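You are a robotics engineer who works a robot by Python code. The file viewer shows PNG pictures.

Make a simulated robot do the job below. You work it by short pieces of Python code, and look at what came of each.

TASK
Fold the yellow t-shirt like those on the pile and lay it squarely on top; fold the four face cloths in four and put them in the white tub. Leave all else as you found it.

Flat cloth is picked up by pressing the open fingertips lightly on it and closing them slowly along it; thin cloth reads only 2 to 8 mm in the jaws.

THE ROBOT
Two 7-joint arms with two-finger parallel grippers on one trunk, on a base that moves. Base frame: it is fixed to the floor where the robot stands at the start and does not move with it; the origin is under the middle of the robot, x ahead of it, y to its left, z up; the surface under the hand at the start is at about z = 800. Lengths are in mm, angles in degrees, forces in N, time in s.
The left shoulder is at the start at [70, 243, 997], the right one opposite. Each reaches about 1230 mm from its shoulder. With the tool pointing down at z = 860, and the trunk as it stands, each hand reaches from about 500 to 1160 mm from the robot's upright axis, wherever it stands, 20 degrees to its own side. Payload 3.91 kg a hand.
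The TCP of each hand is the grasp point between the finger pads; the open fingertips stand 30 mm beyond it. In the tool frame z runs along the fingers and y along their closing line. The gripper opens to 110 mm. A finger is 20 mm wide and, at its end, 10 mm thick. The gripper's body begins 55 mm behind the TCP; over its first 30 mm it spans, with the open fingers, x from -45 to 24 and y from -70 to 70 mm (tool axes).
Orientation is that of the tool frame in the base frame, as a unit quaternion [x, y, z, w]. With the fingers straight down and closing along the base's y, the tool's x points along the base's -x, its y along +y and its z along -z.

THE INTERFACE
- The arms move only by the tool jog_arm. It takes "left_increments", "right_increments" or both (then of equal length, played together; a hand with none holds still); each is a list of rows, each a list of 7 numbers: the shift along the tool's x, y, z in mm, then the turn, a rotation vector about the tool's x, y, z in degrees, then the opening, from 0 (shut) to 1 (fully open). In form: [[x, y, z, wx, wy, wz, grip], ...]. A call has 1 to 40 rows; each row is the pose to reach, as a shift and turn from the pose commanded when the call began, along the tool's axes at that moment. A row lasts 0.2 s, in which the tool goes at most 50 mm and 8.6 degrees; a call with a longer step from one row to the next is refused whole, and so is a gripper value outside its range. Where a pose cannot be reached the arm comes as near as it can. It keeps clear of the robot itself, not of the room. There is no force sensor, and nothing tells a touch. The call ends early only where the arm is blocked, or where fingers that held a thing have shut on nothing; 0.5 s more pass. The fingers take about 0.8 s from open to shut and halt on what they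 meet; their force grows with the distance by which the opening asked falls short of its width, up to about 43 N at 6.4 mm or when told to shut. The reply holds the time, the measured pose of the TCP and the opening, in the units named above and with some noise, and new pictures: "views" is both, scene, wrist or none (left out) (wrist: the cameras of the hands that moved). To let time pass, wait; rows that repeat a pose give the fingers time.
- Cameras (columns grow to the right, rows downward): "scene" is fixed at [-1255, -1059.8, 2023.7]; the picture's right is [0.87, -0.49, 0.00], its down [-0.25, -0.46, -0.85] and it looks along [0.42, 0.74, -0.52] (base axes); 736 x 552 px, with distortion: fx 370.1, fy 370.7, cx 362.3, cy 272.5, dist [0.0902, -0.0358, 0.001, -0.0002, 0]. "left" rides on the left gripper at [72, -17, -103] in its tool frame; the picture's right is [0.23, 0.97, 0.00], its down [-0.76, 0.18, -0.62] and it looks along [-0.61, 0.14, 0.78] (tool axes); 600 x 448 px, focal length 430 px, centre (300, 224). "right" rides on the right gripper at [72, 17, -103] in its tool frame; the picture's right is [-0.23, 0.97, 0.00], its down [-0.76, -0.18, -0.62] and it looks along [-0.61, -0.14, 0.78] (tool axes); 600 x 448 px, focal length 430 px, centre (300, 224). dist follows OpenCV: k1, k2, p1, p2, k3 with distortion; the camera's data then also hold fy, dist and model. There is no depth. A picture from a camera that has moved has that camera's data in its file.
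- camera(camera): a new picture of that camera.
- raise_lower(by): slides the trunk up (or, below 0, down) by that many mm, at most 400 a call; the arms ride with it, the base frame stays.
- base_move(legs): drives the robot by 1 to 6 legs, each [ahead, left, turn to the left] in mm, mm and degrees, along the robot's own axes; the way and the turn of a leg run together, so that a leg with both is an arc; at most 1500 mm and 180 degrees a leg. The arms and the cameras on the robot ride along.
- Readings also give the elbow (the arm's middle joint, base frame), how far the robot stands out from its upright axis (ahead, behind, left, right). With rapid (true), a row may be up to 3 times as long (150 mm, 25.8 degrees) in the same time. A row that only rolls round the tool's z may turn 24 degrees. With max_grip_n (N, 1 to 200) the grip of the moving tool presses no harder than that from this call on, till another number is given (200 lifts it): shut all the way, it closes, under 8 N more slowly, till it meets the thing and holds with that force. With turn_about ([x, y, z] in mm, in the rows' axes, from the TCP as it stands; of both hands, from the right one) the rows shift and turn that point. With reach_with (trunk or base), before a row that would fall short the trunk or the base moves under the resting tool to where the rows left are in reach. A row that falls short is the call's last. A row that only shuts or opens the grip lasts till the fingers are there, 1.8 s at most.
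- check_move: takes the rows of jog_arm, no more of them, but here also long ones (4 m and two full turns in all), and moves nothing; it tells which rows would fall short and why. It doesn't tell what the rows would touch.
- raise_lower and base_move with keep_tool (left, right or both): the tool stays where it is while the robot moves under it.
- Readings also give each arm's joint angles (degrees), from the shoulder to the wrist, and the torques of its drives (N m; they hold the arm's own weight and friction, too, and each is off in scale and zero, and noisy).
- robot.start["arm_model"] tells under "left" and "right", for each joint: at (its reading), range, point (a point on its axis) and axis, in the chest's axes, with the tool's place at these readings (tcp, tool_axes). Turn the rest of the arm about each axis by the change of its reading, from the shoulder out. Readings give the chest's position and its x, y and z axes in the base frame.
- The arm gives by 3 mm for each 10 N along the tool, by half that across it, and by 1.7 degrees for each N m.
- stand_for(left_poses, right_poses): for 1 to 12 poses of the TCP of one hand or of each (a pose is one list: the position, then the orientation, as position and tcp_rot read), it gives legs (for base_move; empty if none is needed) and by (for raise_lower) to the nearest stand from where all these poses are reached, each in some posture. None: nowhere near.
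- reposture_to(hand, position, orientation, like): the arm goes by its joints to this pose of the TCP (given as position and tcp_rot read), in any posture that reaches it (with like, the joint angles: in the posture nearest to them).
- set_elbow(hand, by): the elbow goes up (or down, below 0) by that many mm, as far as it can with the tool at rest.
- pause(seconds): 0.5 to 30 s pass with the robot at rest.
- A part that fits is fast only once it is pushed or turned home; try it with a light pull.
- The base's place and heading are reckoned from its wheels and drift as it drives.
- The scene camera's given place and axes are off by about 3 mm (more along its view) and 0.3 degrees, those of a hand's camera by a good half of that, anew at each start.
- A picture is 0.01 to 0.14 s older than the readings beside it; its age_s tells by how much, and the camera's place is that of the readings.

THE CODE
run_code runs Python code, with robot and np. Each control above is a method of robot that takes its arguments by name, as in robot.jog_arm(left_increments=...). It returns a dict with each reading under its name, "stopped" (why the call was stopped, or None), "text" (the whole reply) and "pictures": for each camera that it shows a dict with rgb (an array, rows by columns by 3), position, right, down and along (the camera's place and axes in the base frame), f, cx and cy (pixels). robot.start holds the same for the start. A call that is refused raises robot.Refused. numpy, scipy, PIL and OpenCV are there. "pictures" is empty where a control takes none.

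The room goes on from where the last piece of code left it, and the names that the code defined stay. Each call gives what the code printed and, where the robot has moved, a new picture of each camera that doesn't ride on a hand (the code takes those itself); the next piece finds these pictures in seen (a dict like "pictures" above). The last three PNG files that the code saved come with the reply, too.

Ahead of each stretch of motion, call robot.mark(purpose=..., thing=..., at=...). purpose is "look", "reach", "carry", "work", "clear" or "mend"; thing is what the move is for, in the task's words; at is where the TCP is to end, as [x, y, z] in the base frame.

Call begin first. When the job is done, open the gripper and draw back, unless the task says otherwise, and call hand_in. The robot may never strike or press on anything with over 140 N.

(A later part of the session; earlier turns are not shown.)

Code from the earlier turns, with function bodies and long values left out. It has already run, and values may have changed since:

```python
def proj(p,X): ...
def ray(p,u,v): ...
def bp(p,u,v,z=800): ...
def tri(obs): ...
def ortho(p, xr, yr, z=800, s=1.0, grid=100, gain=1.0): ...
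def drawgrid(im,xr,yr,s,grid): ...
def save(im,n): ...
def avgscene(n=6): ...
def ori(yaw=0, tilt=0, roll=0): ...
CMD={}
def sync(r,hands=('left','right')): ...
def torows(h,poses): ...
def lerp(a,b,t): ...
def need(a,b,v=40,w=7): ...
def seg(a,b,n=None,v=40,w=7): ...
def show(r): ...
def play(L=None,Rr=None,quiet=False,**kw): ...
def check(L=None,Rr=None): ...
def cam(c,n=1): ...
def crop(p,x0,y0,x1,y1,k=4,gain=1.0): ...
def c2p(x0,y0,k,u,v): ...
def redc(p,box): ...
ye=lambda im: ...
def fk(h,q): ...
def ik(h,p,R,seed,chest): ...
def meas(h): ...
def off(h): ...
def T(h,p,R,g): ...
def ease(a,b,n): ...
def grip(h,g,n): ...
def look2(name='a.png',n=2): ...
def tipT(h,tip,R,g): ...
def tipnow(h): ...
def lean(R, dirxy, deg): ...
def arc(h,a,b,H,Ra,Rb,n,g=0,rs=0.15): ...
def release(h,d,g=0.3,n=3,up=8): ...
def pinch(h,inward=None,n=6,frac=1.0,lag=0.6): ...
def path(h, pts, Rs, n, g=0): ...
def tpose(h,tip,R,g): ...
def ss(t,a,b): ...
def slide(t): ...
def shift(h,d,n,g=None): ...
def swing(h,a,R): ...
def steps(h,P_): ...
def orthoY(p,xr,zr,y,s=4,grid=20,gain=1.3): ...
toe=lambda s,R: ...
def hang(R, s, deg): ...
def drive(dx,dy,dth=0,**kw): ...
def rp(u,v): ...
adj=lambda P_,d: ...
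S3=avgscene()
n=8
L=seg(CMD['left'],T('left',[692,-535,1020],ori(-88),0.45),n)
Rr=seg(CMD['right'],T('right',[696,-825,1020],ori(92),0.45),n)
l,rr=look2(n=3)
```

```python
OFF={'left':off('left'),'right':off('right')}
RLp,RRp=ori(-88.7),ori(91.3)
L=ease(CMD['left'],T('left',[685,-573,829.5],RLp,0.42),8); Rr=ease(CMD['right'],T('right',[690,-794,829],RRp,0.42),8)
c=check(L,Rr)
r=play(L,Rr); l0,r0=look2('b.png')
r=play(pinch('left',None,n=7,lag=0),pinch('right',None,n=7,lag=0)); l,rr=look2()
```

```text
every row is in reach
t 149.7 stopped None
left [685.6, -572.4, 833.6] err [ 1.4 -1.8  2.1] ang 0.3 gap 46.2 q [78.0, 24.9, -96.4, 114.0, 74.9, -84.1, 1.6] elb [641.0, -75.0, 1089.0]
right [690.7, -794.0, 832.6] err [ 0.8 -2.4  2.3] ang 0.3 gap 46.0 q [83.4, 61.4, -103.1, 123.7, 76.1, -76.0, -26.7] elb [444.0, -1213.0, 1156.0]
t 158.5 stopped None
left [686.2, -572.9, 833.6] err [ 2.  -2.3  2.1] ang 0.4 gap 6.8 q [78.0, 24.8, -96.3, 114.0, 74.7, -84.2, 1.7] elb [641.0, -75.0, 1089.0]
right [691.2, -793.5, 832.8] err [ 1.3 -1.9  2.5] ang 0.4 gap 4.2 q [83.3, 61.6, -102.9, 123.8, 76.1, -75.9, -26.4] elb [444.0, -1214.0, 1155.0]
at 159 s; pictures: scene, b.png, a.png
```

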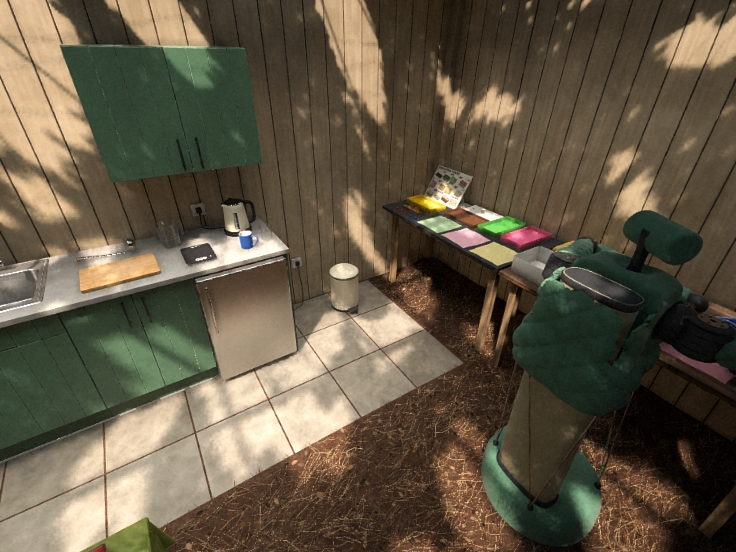

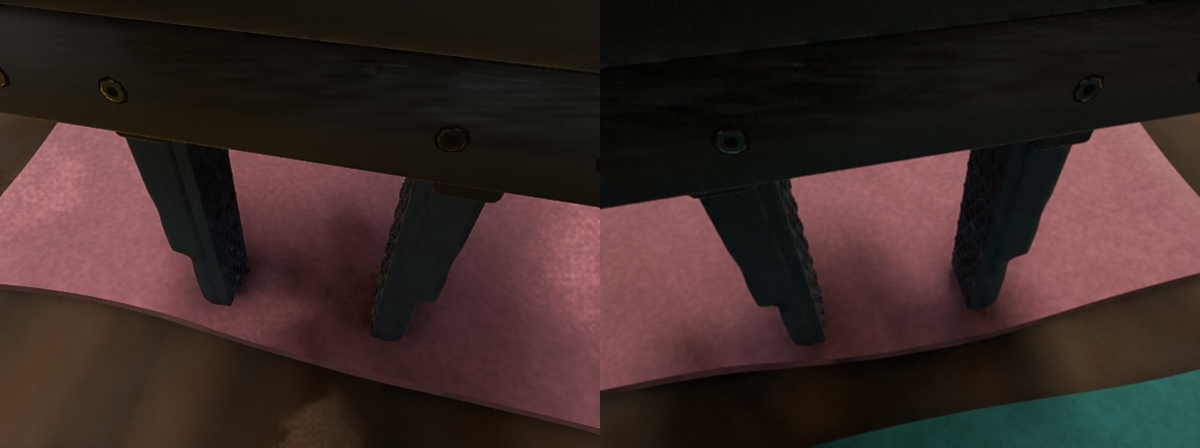

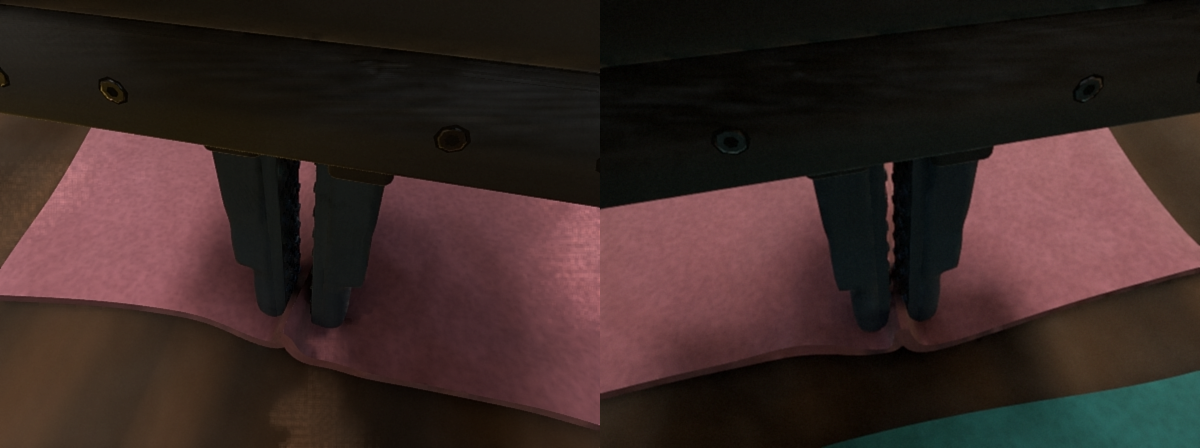

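```python
robot.mark(purpose='work',thing='pink face cloth, fold in half',at=[790,-570,845])
OFF={'left':np.array([1.,-2.2,-2.]),'right':np.array([0.6,-2.2,-1.3])}
a=tipnow('left');b=tipnow('right')
e1=np.array([np.cos(np.radians(1.3)),np.sin(np.radians(1.3)),0]); e2=np.array([-e1[1],e1[0],0])
def both(a,b,offs,Ra,Rb,d,lns,n,sp=None):
    d=np.array([d[0],d[1],0.]); u=(a-b); u[2]=0; u/=np.linalg.norm(u)
    sp=sp or [0]*len(offs)
    f=lambda p,s:[np.array([p[0],p[1],0])+d*o[0]+[0,0,o[1]]+u*(s*k+(o[2] if len(o)>2 else 0)) for o,k in zip(offs,sp)]
    return path('left',f(a,1),[lean(Ra,d,x) for x in lns],n),path('right',f(b,-1),[lean(Rb,d,x) for x in lns],n)
L,Rr=both(a,b,[(0,802),(-8,870),(-40,940)],RLp,RRp,e1,[0,0,0],8,sp=[0,0.5,1])
r=play(L,Rr); l,rr=look2()
```

```text
t 161.2 stopped None
left [646.2, -572.0, 971.0] err [ 0.9 -1.4 -1. ] ang 0.2 gap 5.9 q [85.5, 25.6, -89.1, 121.9, 85.4, -91.2, 7.3] elb [649.0, -69.0, 1158.0]
right [650.8, -795.1, 969.7] err [ 0.1 -2.1 -1.6] ang 0.1 gap 4.2 q [92.1, 66.1, -96.5, 132.4, 86.9, -85.8, -24.4] elb [410.0, -1235.0, 1202.0]
at 161 s; pictures: scene, a.png
```

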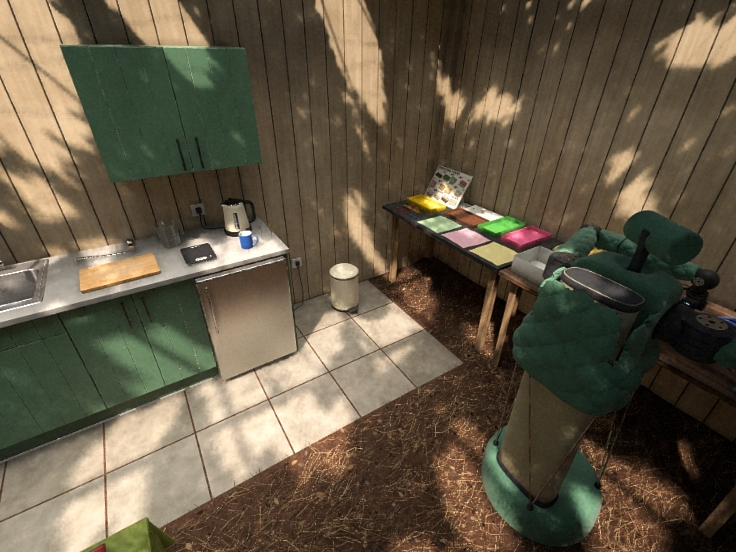

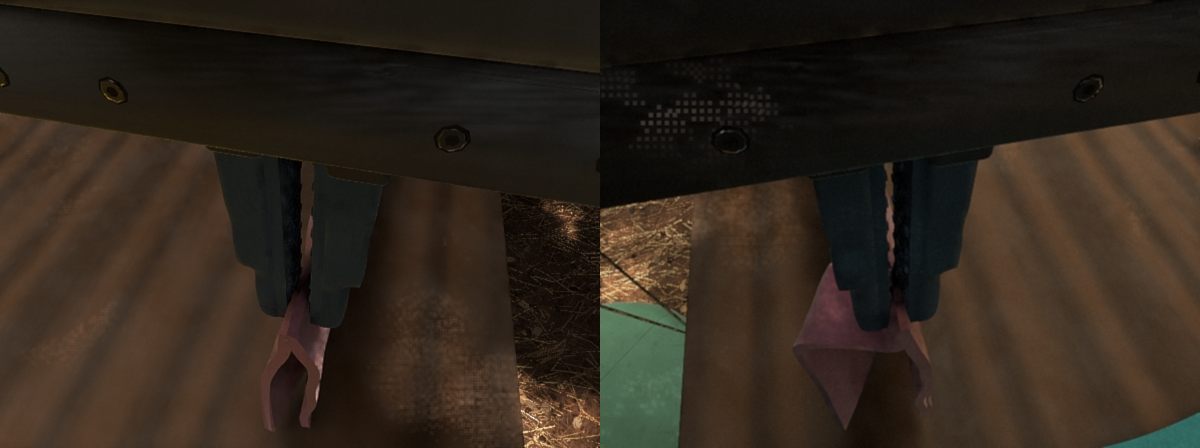

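```python
a=tipnow('left');b=tipnow('right')
L,Rr=both(a,b,[(0,940),(35,914),(85,882),(135,845),(165,818)],RLp,RRp,e1,[0,5,18,30,36],12)
c=check(L,Rr)
r=play(L,Rr); l,rr=look2()
save(np.hstack([ortho(l,(640,880),(-800,-520),z=807,s=2.5,gain=1.3,grid=20),ortho(rr,(640,880),(-850,-570),z=807,s=2.5,gain=1.3,grid=20)]),'c.png')
```

```text
every row is in reach
t 166.5 stopped None
left [828.5, -567.2, 842.8] err [ 0.6 -1.5 -1.5] ang 0.3 gap 4.0 q [75.3, 17.2, -88.4, 78.7, 108.0, -100.5, -25.8] elb [658.0, -144.0, 1064.0]
right [833.6, -790.7, 841.8] err [ 0.8 -2.  -1.8] ang 0.2 gap 4.0 q [83.9, 43.6, -101.4, 87.4, 110.3, -100.2, -47.1] elb [569.0, -1102.0, 1145.0]
at 167 s; pictures: scene, a.png, c.png
```

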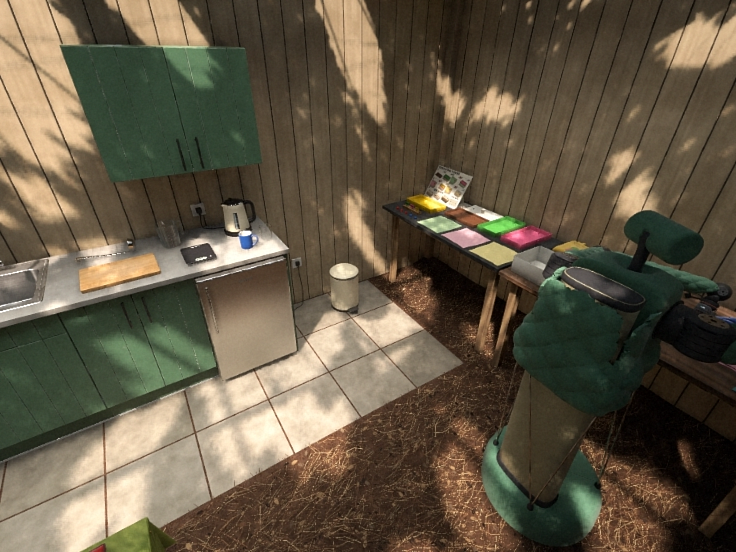

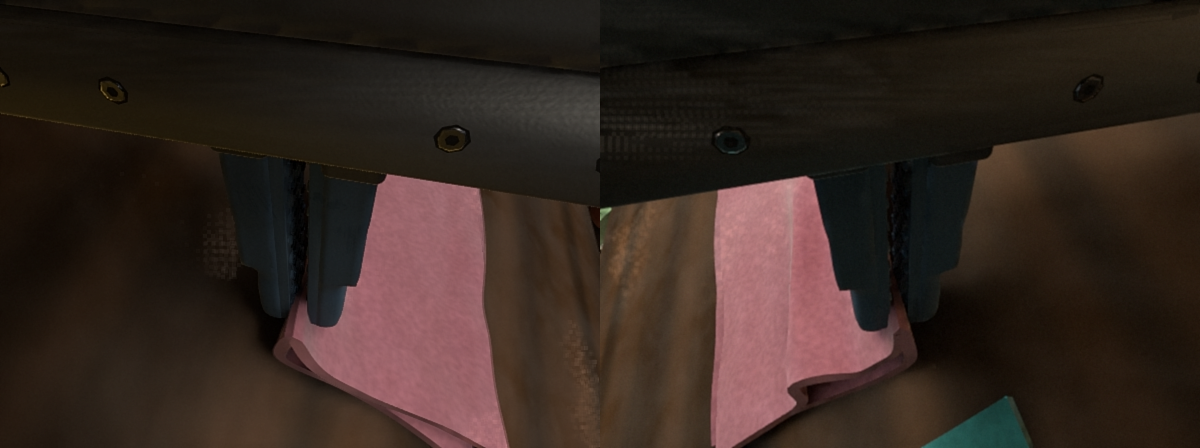

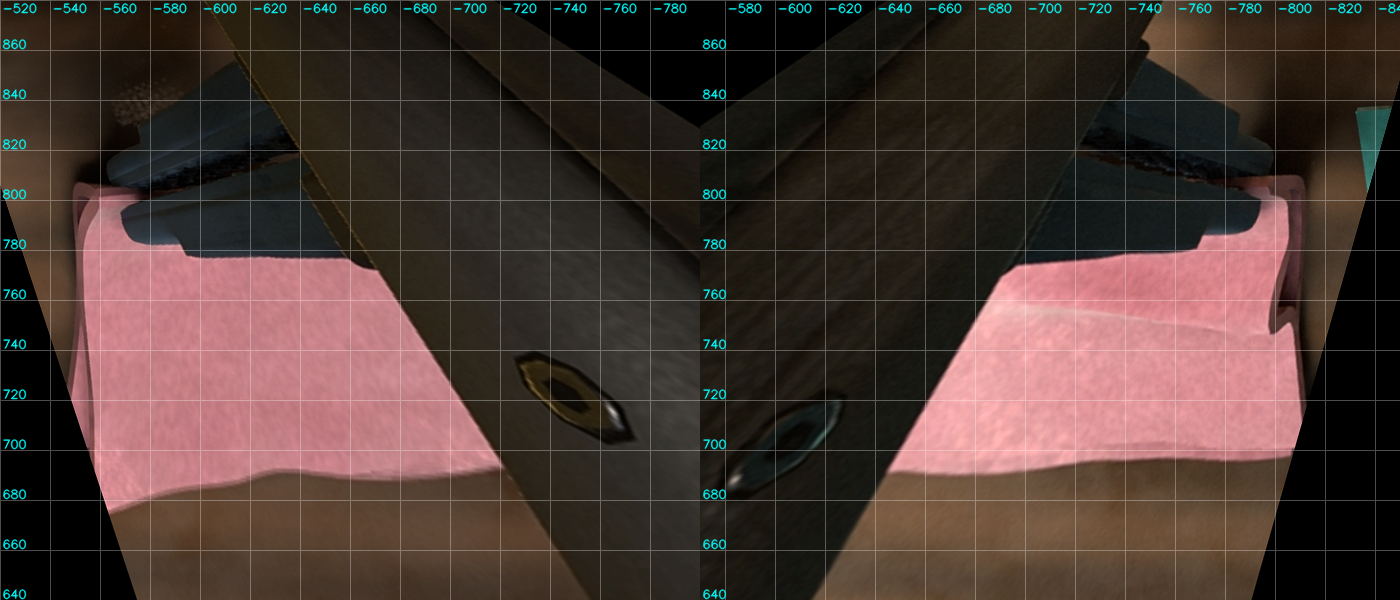

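```python
robot.mark(purpose='reach',thing='pink face cloth, middle of the doubled strip',at=[750,-680,836])
def letgo(h,d,g=0.3,up=9,fwd=25):
    P_=release(h,d,g=g,up=up); p,R,g=P_[-1]
    return P_+seg(P_[-1],[p+np.array([d[0],d[1],0])*fwd+[0,0,25],R,g],2)
L=letgo('left',e1);Rr=letgo('right',e1)
L+=seg(L[-1],T('left',[700,-680,1000],ori(1.3),1),13); Rr+=seg(Rr[-1],T('right',[720,-1090,1030],ori(92),0.45),13)
print(steps('left',L)); c=check(L,Rr)
if 'every row is in reach' in c:
    r=play(L,Rr); l,rr=look2(n=3)
    save(np.hstack([ortho(l,(600,900),(-860,-500),z=807,s=2,gain=1.3,grid=20),ortho(rr,(560,900),(-1140,-800),z=803,s=2,gain=1.3,grid=20)[:600]]),'c.png')
```

```text
(np.float64(17.67766952966372), np.float64(7.344585343091151))
every row is in reach
t 171.7 stopped None
left [700.7, -678.8, 1000.0] err [ 1.7 -1.  -2. ] ang 0.2 gap 110.0 q [94.3, 13.9, -94.6, 107.8, 92.3, -85.1, 94.3] elb [680.0, -174.0, 1235.0]
right [720.0, -1090.3, 1029.8] err [ 0.6 -2.5 -1.5] ang 0.1 gap 50.0 q [97.5, 83.6, -94.7, 111.7, 91.3, -92.0, -63.4] elb [254.0, -1291.0, 1207.0]
at 172 s; pictures: scene, a.png, c.png
```

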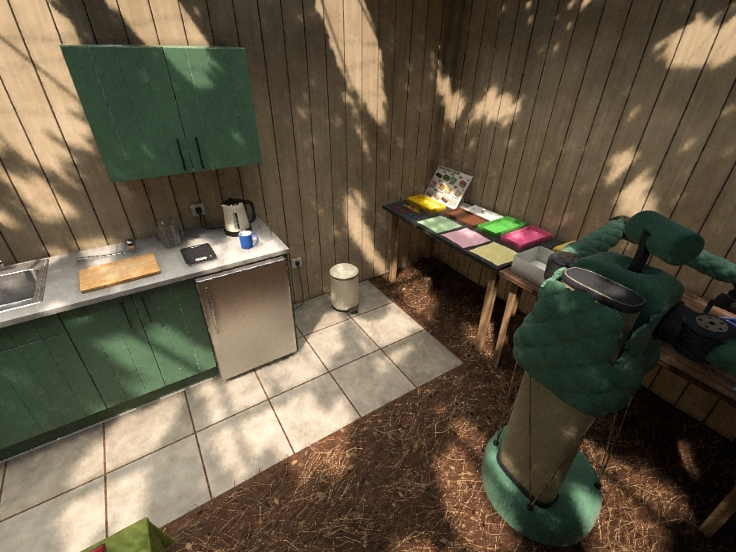

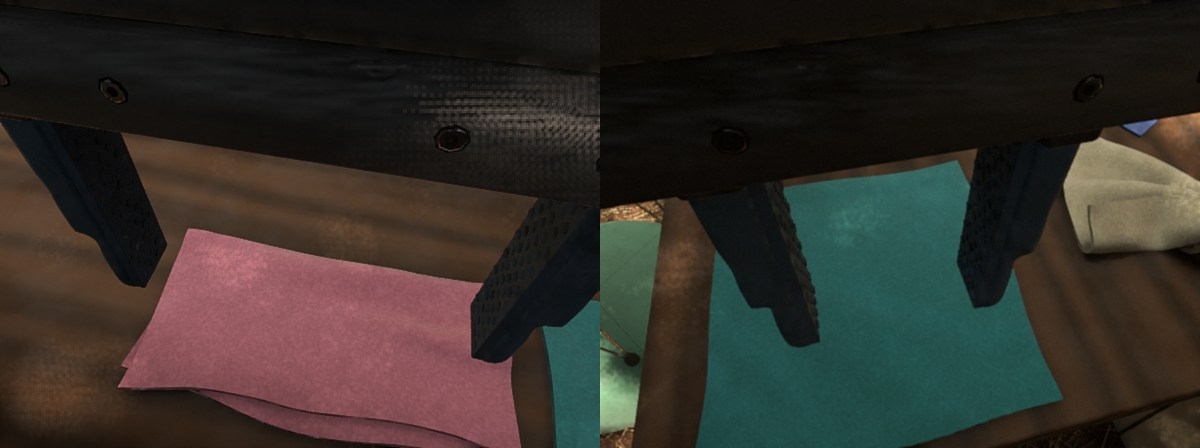

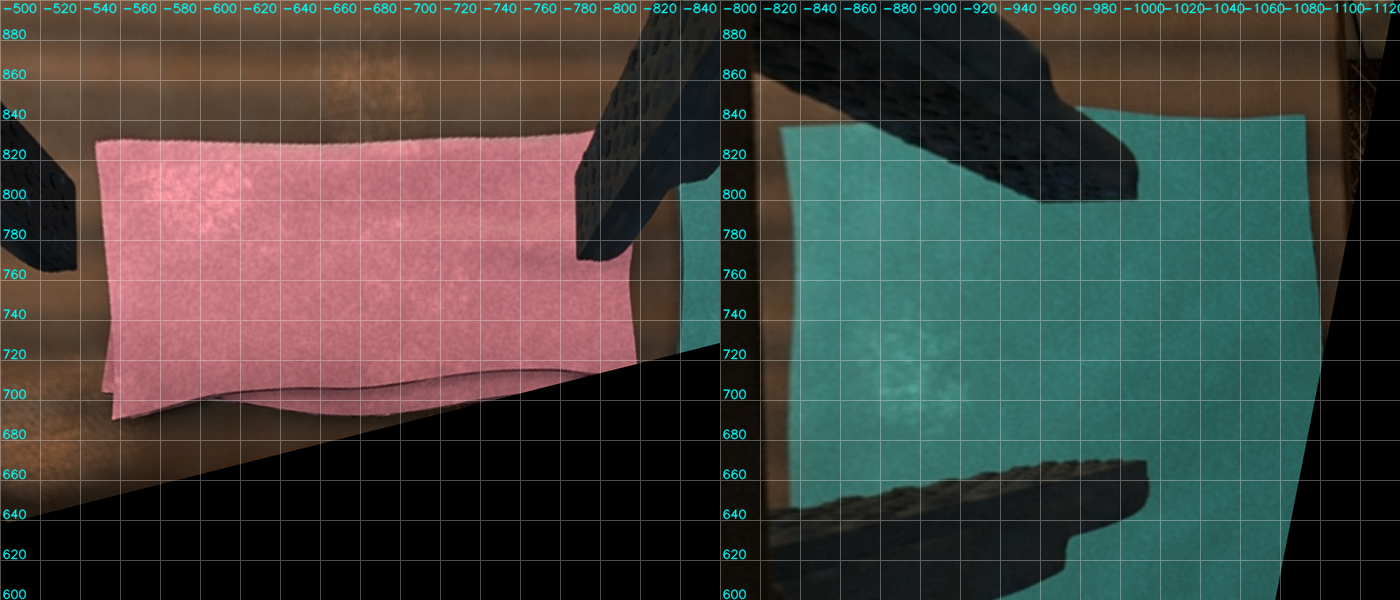

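```python
def pinch(h,inward=None,n=6,frac=1.0,lag=0.6,dz=0.0):
    p,R,g=CMD[h]; d=np.zeros(3)
    if inward is not None:
        d[:2]=np.array(inward)[:2]/np.linalg.norm(np.array(inward)[:2])*(g*110-4)/2*frac
    d[2]=dz
    return [[p+d*min(1,i/n),R,g*float(np.clip(1-(i-lag)/n,0,1))] for i in range(1,n+2)]
OFF['left']=off('left')
R2p=ori(1.0)
L=ease(CMD['left'],T('left',[759,-683,833.5],R2p,0.52),8)
r=play(L); l0=cam('left',2)
r=play(pinch('left',None,n=7,lag=0,dz=-0.5)); l=cam('left',2)
save(np.hstack([l0['rgb'][::-1,::-1],l['rgb'][::-1,::-1]]),'a.png')
```

```text
t 174.0 stopped None
left [759.1, -683.2, 836.3] err [ 1.8 -1.2  0.8] ang 0.2 gap 56.6 q [84.5, 11.8, -101.3, 97.3, 82.4, -78.0, 87.4] elb [681.0, -193.0, 1138.0]
right [720.2, -1090.1, 1029.5] err [ 0.8 -2.3 -1.8] ang 0.1 gap 50.0 q [97.6, 83.6, -94.7, 111.6, 91.4, -92.1, -63.4] elb [255.0, -1291.0, 1207.0]
t 177.3 stopped None
left [759.3, -682.9, 837.2] err [ 2.  -0.9  2.2] ang 0.1 gap 9.1 q [84.8, 11.7, -101.6, 97.2, 82.9, -77.8, 87.1] elb [682.0, -194.0, 1141.0]
right [720.0, -1090.0, 1029.9] err [ 0.6 -2.2 -1.4] ang 0.1 gap 50.0 q [97.6, 83.5, -94.7, 111.6, 91.4, -92.1, -63.5] elb [255.0, -1291.0, 1206.0]
at 177 s; pictures: scene, a.png
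```

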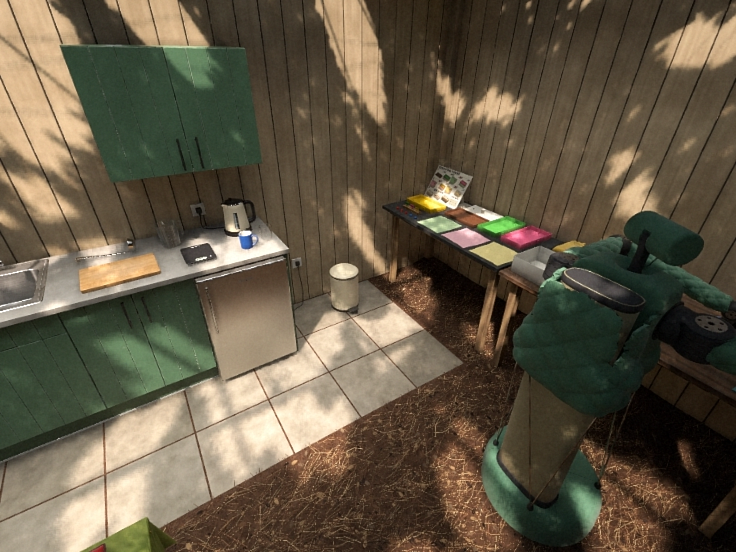

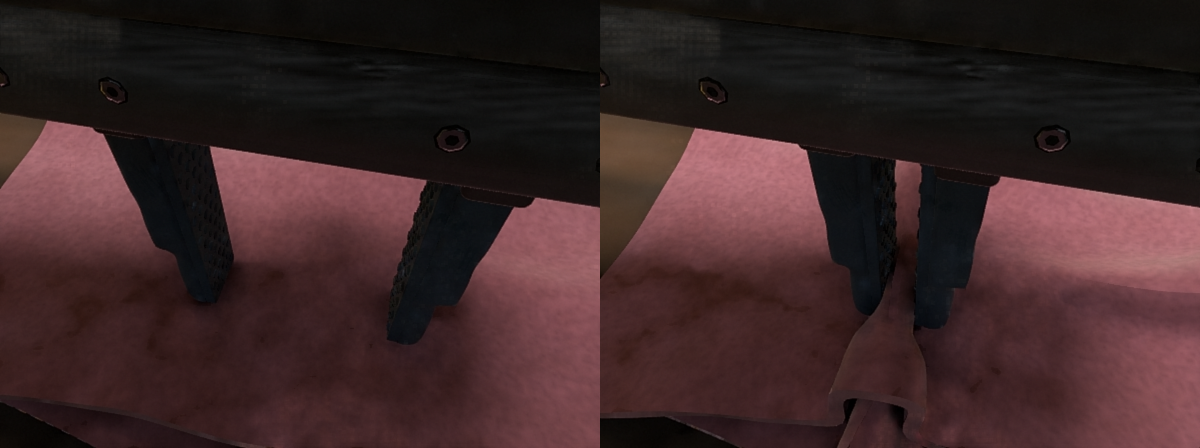

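```python
robot.mark(purpose='carry',thing='pink face cloth, folded in four, to the white tub',at=[680,170,850])
OFF['left']=np.array([1.8,-1.0,-2.0])
a=tipnow('left')
L=path('left',[a-[0,0,3],a+[0,0,70],a+[-5,10,150]],[R2p]*3,7)
r=play(L); l=cam('left',2); save(l['rgb'][::-1,::-1],'a.png')
```

```text
t 179.1 stopped None
left [753.5, -672.3, 987.8] err [ 1.  -0.3 -1.4] ang 0.1 gap 8.7 q [92.9, 14.2, -94.7, 101.9, 91.5, -85.1, 87.9] elb [680.0, -172.0, 1223.0]
right [720.1, -1090.1, 1029.9] err [ 0.7 -2.3 -1.4] ang 0.1 gap 50.0 q [99.4, 83.6, -96.8, 111.7, 91.4, -91.6, -63.4] elb [254.0, -1291.0, 1211.0]
at 179 s; pictures: scene, a.png
```

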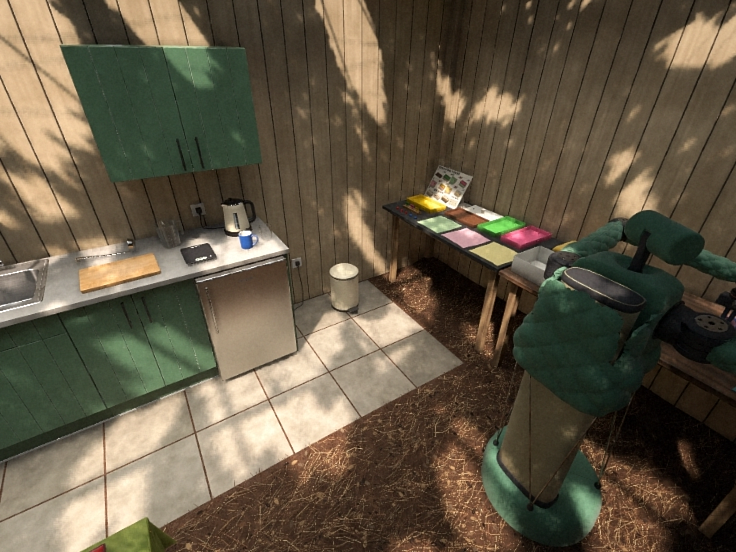

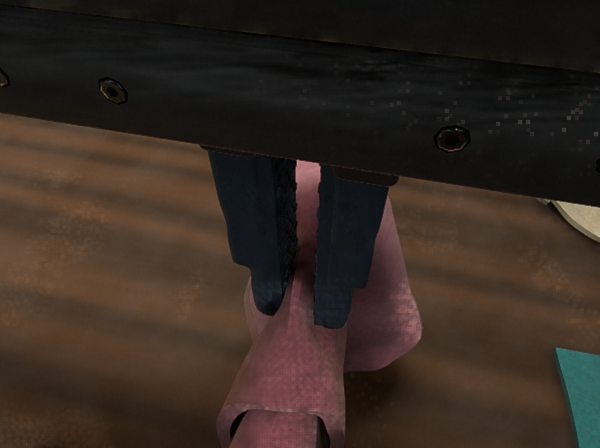

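```python
a=tipnow('left'); Rt=ori(2.5)
L=path('left',[a,[730,-450,1030],[690,-150,1065],[668,45,1068]],[R2p,R2p,Rt,Rt],19)
c=check(L)
r=play(L); l=cam('left',3); save(l['rgb'][::-1,::-1],'a.png')
save(ortho(l,(520,900),(-120,330),z=913,s=2,gain=1.0,grid=20),'c.png')
S3=avgscene(); save(crop(S3,490,170,640,300,7,1.4),'b.png')
```

```text
every row is in reach
t 186.3 stopped None
left [666.6, 45.6, 1098.8] err [ 0.4 -0.4 -1.2] ang 0.2 gap 8.7 q [100.8, 86.0, -90.2, 116.8, 95.2, -98.9, 33.2] elb [217.0, 264.0, 1210.0]
right [720.0, -1088.8, 1030.6] err [ 0.6 -1.  -0.7] ang 0.2 gap 50.0 q [98.3, 83.5, -95.8, 111.1, 91.5, -91.7, -64.0] elb [255.0, -1291.0, 1207.0]
at 187 s; pictures: scene, a.png, c.png, b.png
```

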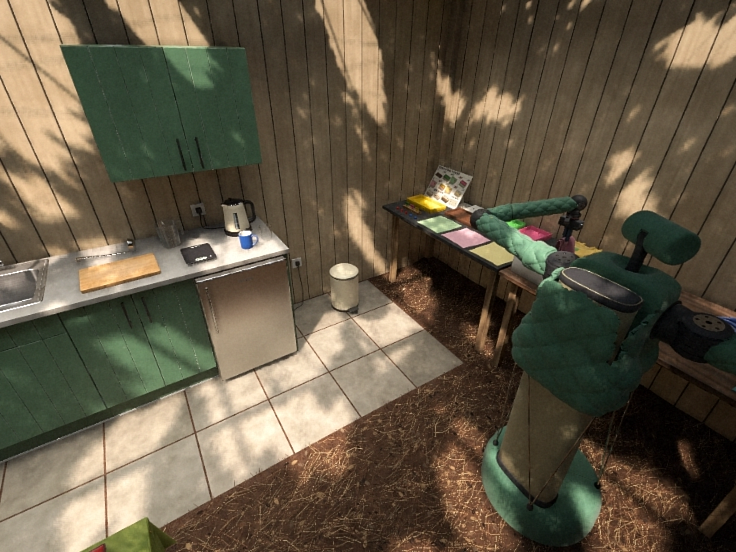

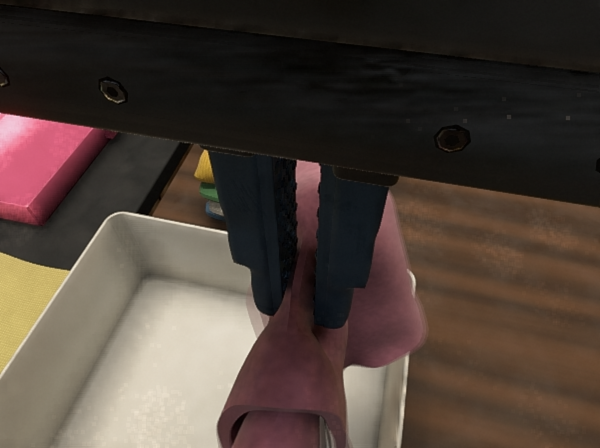

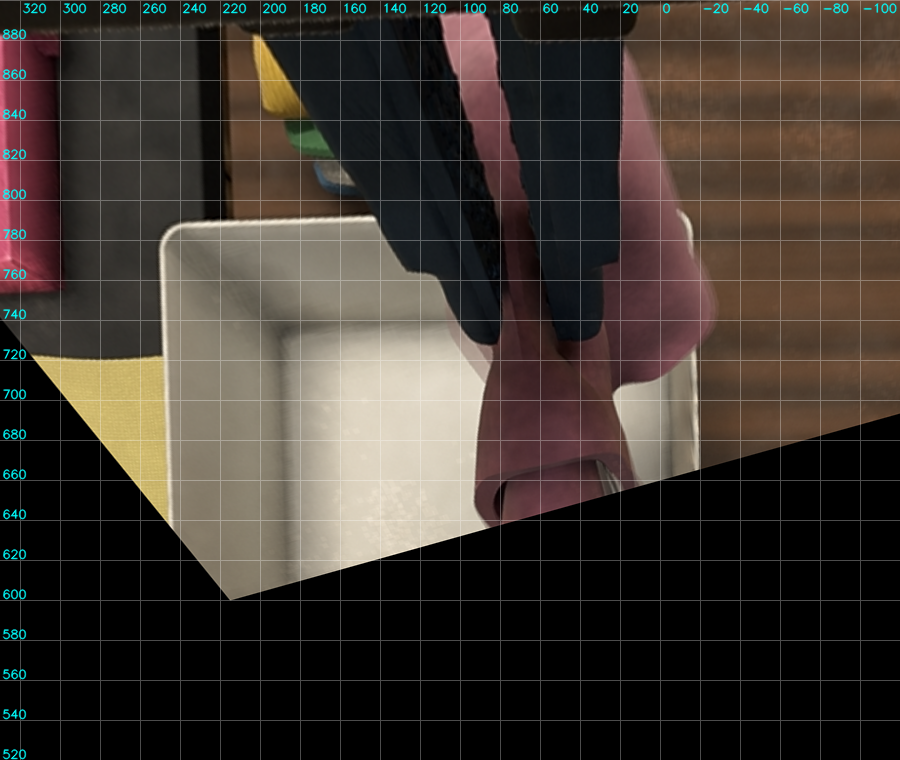

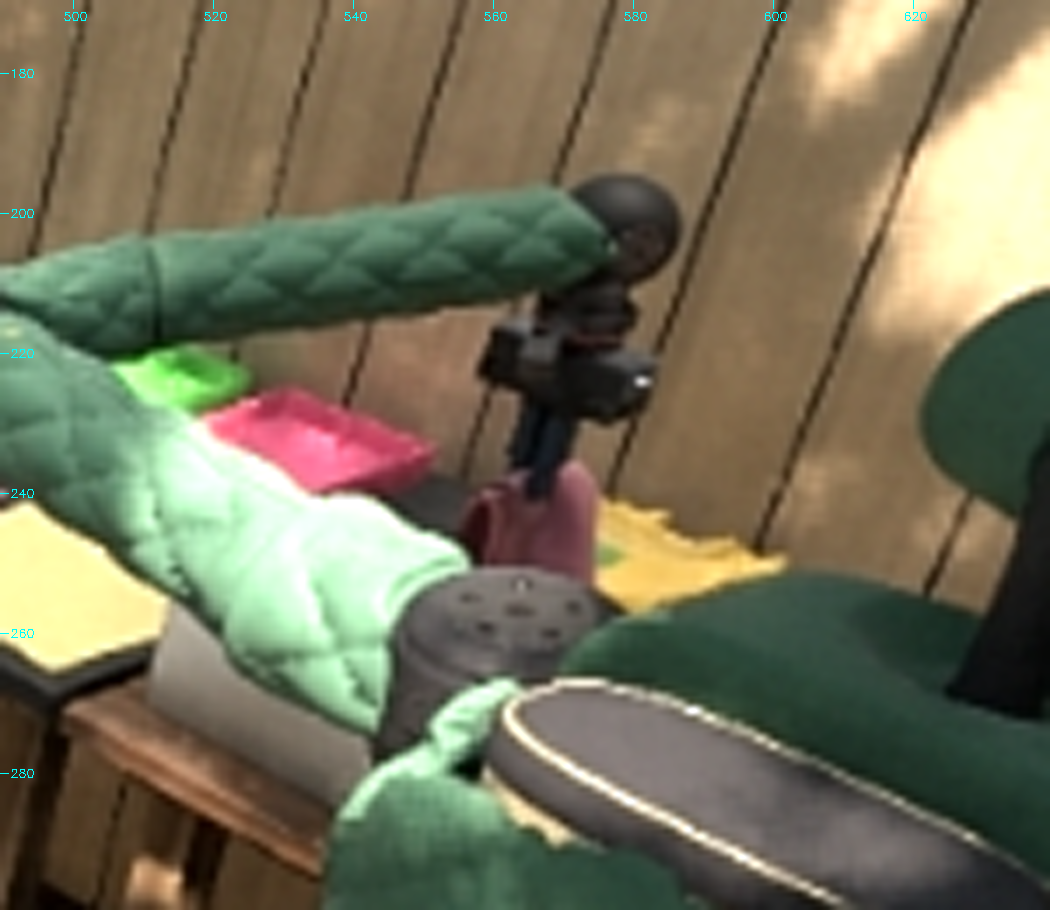

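```python
OFF['left']=off('left'); a=tipnow('left')
et=np.array([-0.043,0.999,0])
L=path('left',[a,[672,42,975],[672,48,928],[671,77,905],[669.5,113,872],[668.5,140,843],[668,152,828]],[Rt]*7,17)
c=check(L)
r=play(L); l0=cam('left',2)
p,R,g=CMD['left']
L=seg(CMD['left'],[p+et*20+[0,0,10],R,0.5],5)
robot.mark(purpose='clear',thing='pink face cloth',at=[640,120,1010])
r=play(L+[L[-1]]); l=cam('left',2)
save(np.hstack([l0['rgb'][::-1,::-1],l['rgb'][::-1,::-1]]),'a.png')
```

```text
every row is in reach
t 193.1 stopped None
left [668.4, 151.6, 857.8] err [ 0.8 -0.8 -1.4] ang 0.1 gap 8.7 q [81.5, 88.5, -97.2, 106.6, 85.0, -74.7, 20.9] elb [193.0, 267.0, 1184.0]
right [720.1, -1088.5, 1030.7] err [ 0.7 -0.7 -0.6] ang 0.2 gap 50.0 q [98.3, 83.5, -95.8, 111.0, 91.5, -91.7, -64.0] elb [255.0, -1291.0, 1207.0]
t 194.5 stopped None
left [667.3, 171.6, 867.3] err [ 0.6 -0.8 -1.9] ang 0.3 gap 54.7 q [81.6, 89.3, -96.3, 105.0, 86.1, -75.7, 18.2] elb [187.0, 267.0, 1186.0]
right [720.1, -1088.6, 1030.6] err [ 0.7 -0.8 -0.7] ang 0.2 gap 50.0 q [98.3, 83.5, -95.8, 111.0, 91.5, -91.7, -64.0] elb [255.0, -1291.0, 1207.0]
at 195 s; pictures: scene, a.png
```

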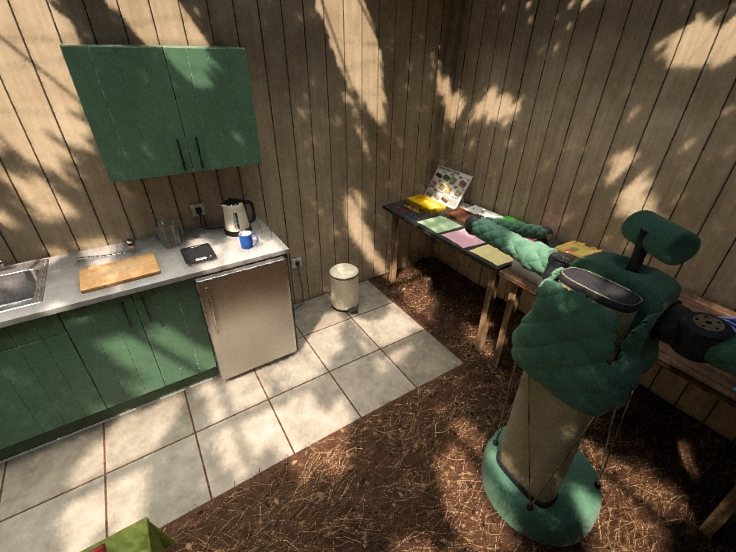

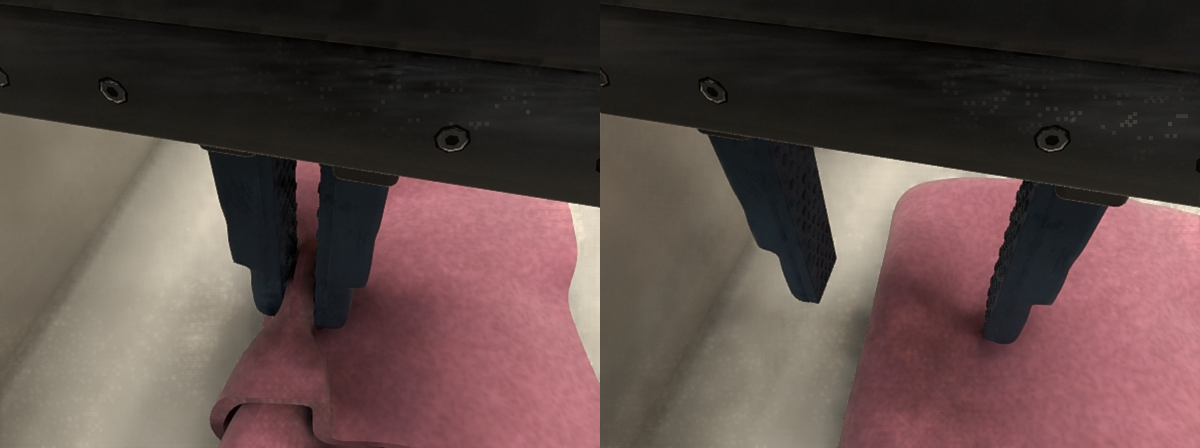

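```python
p,R,g=CMD['left']
L=seg(CMD['left'],[p+[0,-12,85],R,0.8],3); L+=seg(L[-1],T('left',[625,105,1030],ori(-12,4),1),4)
r=play(L); l=cam('left',3); save(l['rgb'][::-1,::-1],'a.png')
save(ortho(l,(540,820),(-40,280),z=820,s=2.5,gain=1.0,grid=20),'c.png')
```

```text
t 196.5 stopped None
left [624.9, 103.9, 1029.8] err [ 0.3 -1.5 -1.4] ang 0.1 gap 110.0 q [87.1, 92.2, -84.1, 116.6, 92.1, -96.2, 11.9] elb [160.0, 269.0, 1199.0]
right [720.2, -1088.8, 1030.5] err [ 0.8 -1.  -0.8] ang 0.2 gap 50.0 q [98.3, 83.5, -95.8, 111.0, 91.5, -91.7, -64.0] elb [256.0, -1290.0, 1207.0]
at 197 s; pictures: scene, a.png, c.png
```

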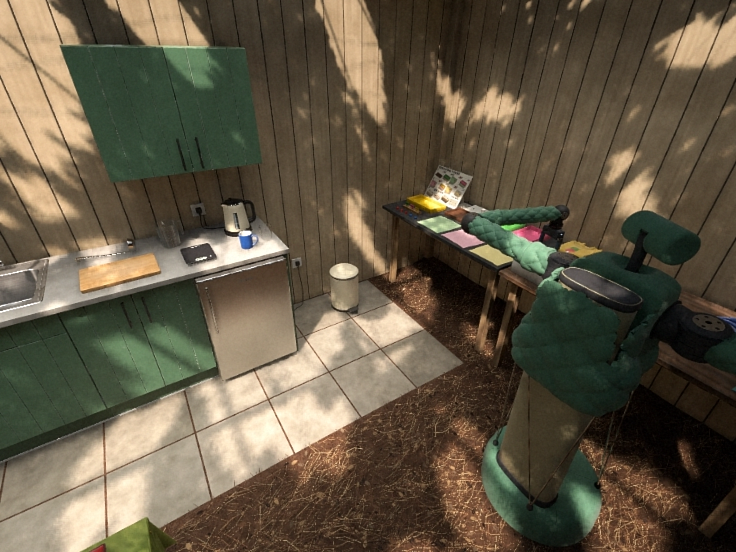

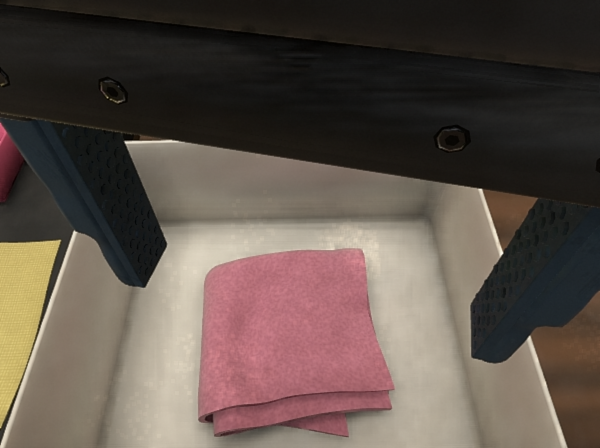

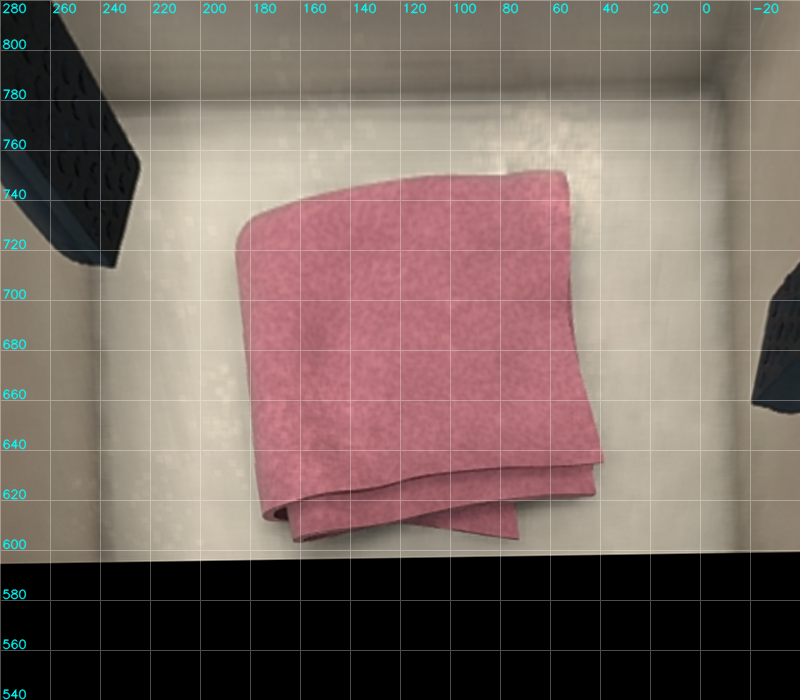

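```python
robot.mark(purpose='reach',thing='teal face cloth',at=[707,-858,833])
a=tipnow('left')
L=path('left',[a,[670,-200,1010],[700,-550,1005],[707,-815,990]],[CMD['left'][1],ori(-35),ori(-65),ori(-88.5)],21,g=0.45)
for i,p in enumerate(L): p[2]=1-0.55*min(1,(i+1)/10)
print(steps('left',L)); c=check(L+[T('left',[707,-858,830],ori(-88.5),0.42)])
if 'every row is in reach' in c:
    r=play(L); l,rr=look2(n=3)
    save(np.hstack([ortho(l,(540,900),(-1140,-780),z=803,s=2,gain=1.4,grid=20),ortho(rr,(540,900),(-1140,-780),z=803,s=2,gain=1.4,grid=20)]),'c.png')
```

```text
(np.float64(45.18256098417878), np.float64(3.8981642908617413))
every row is in reach
t 201.3 stopped None
left [708.1, -815.8, 1019.5] err [ 1.5 -1.2 -1.7] ang 0.1 gap 49.0 q [90.6, -0.4, -88.4, 93.4, 90.3, -91.4, 4.8] elb [689.0, -309.0, 1203.0]
right [720.2, -1088.8, 1030.5] err [ 0.8 -1.  -0.8] ang 0.2 gap 50.0 q [98.1, 83.5, -95.1, 111.9, 91.4, -92.2, -63.1] elb [255.0, -1291.0, 1207.0]
at 201 s; pictures: scene, a.png, c.png
```

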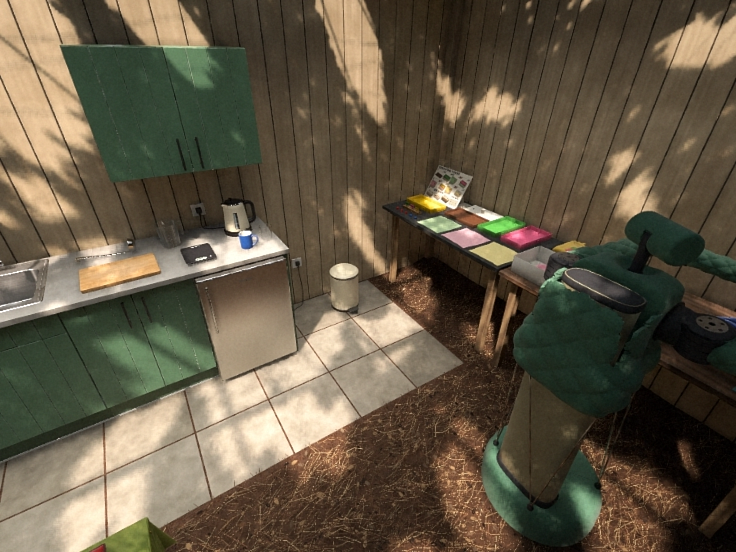

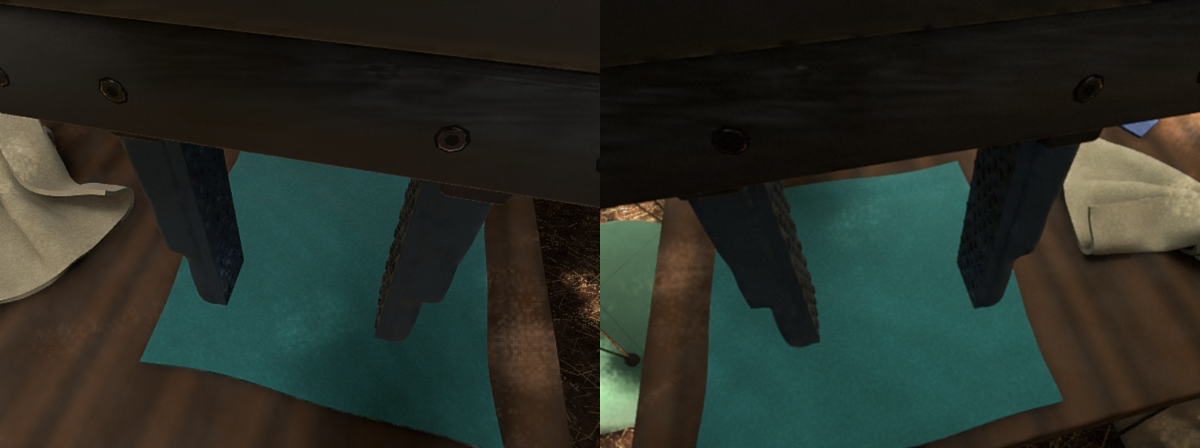

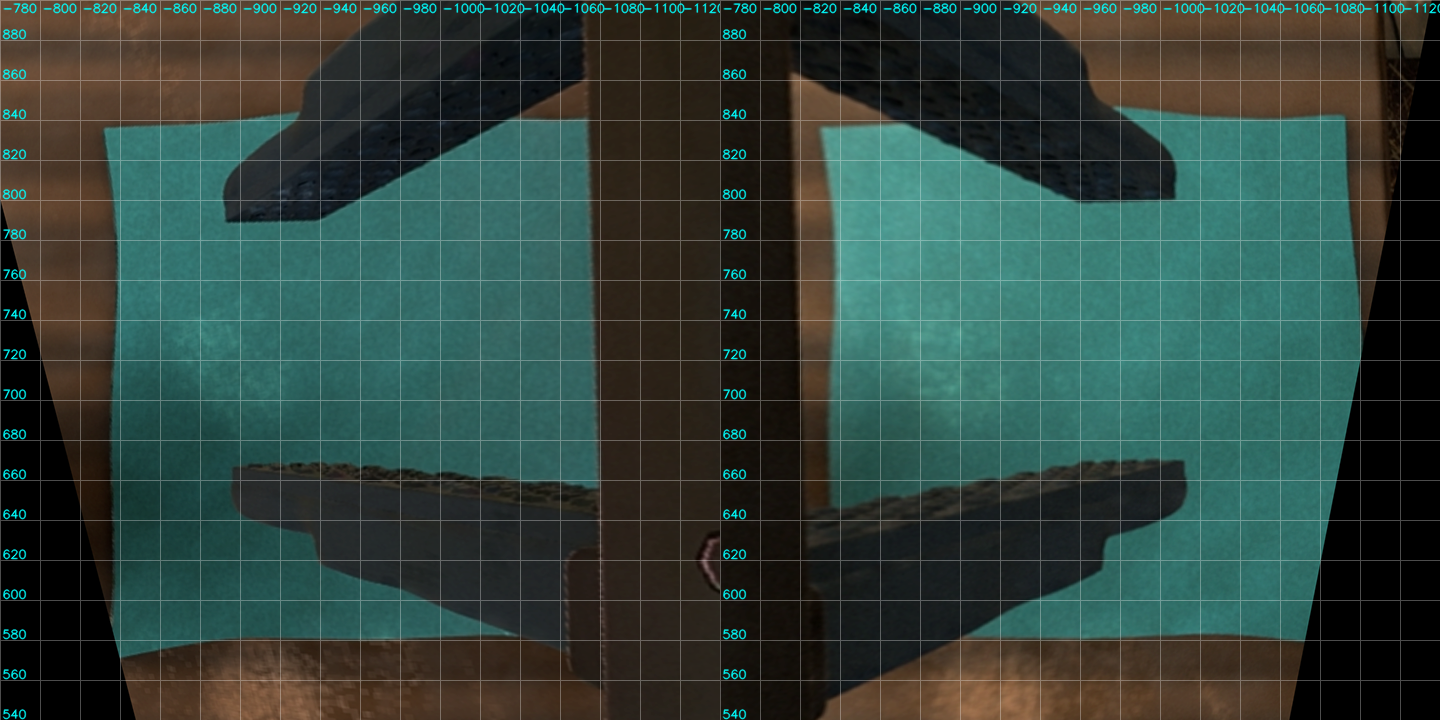

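```python
OFF={'left':off('left'),'right':off('right')}
RLp,RRp=ori(-88.2),ori(91.8)
L=ease(CMD['left'],T('left',[704.5,-858,830.5],RLp,0.42),8); Rr=ease(CMD['right'],T('right',[712.5,-1078,829.5],RRp,0.42),8)
c=check(L,Rr)
r=play(L,Rr); l0,r0=look2('b.png')
r=play(pinch('left',None,n=6,lag=0,dz=-0.4),pinch('right',None,n=6,lag=0,dz=-0.4)); l,rr=look2()
```

```text
every row is in reach
t 203.4 stopped None
left [704.1, -858.8, 833.5] err [ 1.1 -2.   1.3] ang 0.3 gap 46.0 q [80.4, -5.7, -98.0, 85.4, 80.3, -82.2, 3.5] elb [675.0, -359.0, 1103.0]
right [712.8, -1079.0, 832.5] err [ 1.1 -2.   2.2] ang 0.1 gap 44.3 q [84.5, 81.0, -102.6, 110.1, 82.3, -73.2, -61.1] elb [276.0, -1286.0, 1177.0]
t 211.0 stopped None
left [705.1, -859.5, 833.8] err [ 2.1 -2.7  2. ] ang 0.2 gap 7.4 q [80.3, -5.8, -97.8, 85.2, 80.3, -82.3, 3.7] elb [675.0, -360.0, 1102.0]
right [713.0, -1079.2, 832.5] err [ 1.3 -2.2  2.6] ang 0.2 gap 6.3 q [84.5, 81.1, -102.5, 110.1, 82.3, -73.2, -60.8] elb [276.0, -1286.0, 1177.0]
at 211 s; pictures: scene, b.png, a.png
```

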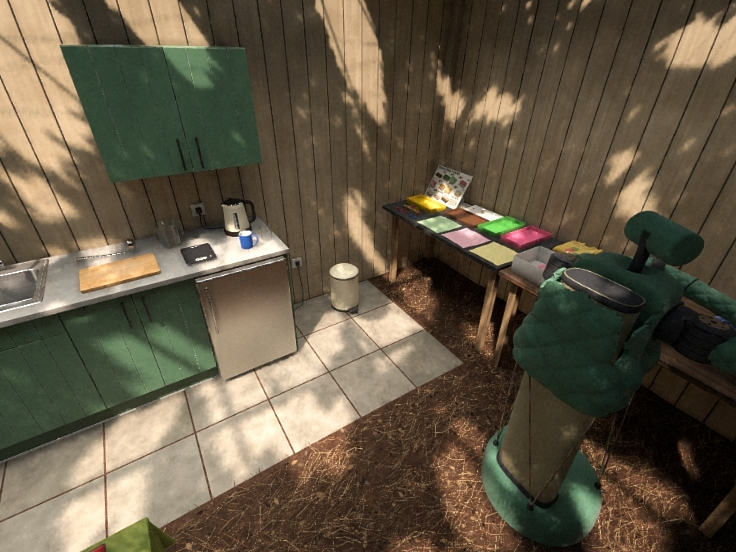

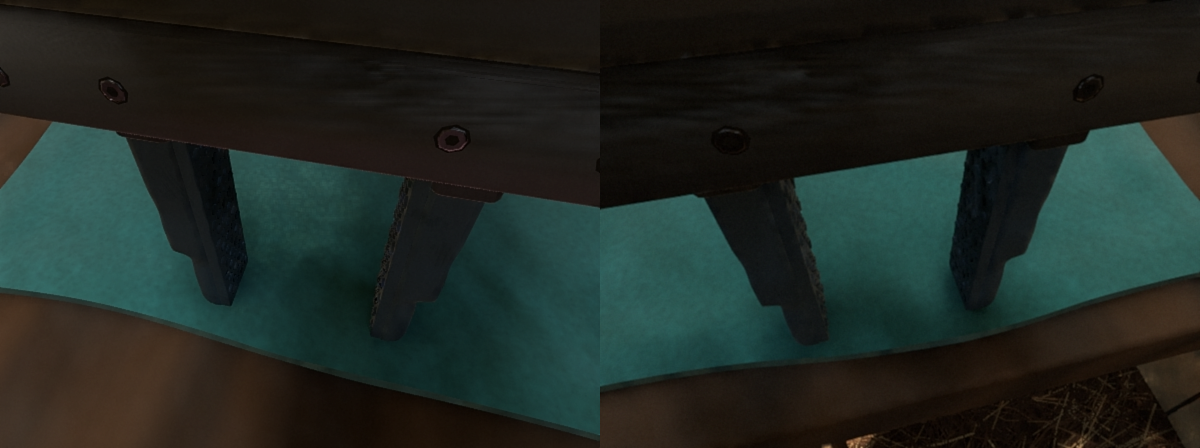

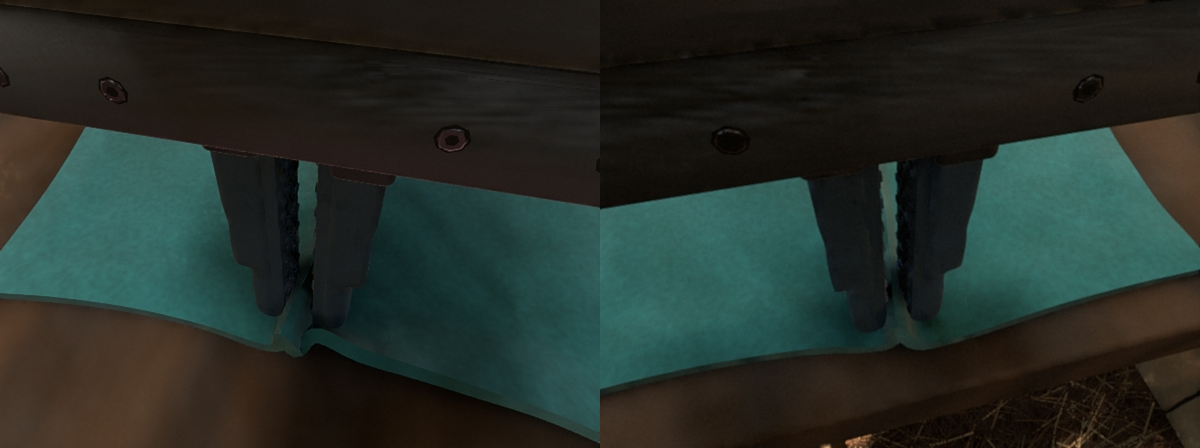

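```python
robot.mark(purpose='work',thing='teal face cloth, fold in half',at=[830,-640,845])
OFF={'left':np.array([1.3,-2.,-1.8]),'right':np.array([0.8,-1.5,-1.0])}
a=tipnow('left');b=tipnow('right')
e1=np.array([np.cos(np.radians(2)),np.sin(np.radians(2)),0])
L,Rr=both(a,b,[(0,802,0),(-5,870,0),(-25,935,50),(-50,945,160),(-55,940,215)],RLp,RRp,e1,[0]*5,15,sp=[0,0.5,1,1,1])
c=check(L,Rr)
r=play(L,Rr); l0,r0=look2('b.png')
if min(r['left_finger_gap'],r['right_finger_gap'])>2.5:
    a=tipnow('left');b=tipnow('right')
    L,Rr=both(a,b,[(0,940),(35,914),(85,882),(135,845),(165,818)],RLp,RRp,e1,[0,5,18,30,38],12)
    r=play(L,Rr); l,rr=look2()
```

```text
every row is in reach
t 215.1 stopped None
left [643.0, -643.6, 969.9] err [ 1.9 -0.1 -1.9] ang 0.1 gap 6.1 q [87.5, 17.5, -91.1, 116.9, 86.5, -89.3, 10.9] elb [674.0, -141.0, 1173.0]
right [651.3, -865.9, 969.8] err [ 1.7 -0.1 -1.2] ang 0.2 gap 5.9 q [93.9, 73.5, -98.3, 131.0, 87.4, -85.8, -33.6] elb [346.0, -1265.0, 1204.0]
t 219.1 stopped None
left [827.4, -636.3, 840.8] err [ 2.3 -1.1 -2.6] ang 0.3 gap 5.7 q [75.8, 10.4, -89.7, 72.6, 110.8, -99.9, -24.8] elb [670.0, -208.0, 1065.0]
right [836.2, -859.5, 840.4] err [ 2.4 -1.5 -2.2] ang 0.3 gap 5.5 q [84.8, 47.0, -103.2, 85.1, 109.7, -102.8, -53.3] elb [549.0, -1126.0, 1152.0]
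at 219 s; pictures: scene, b.png, a.png
```

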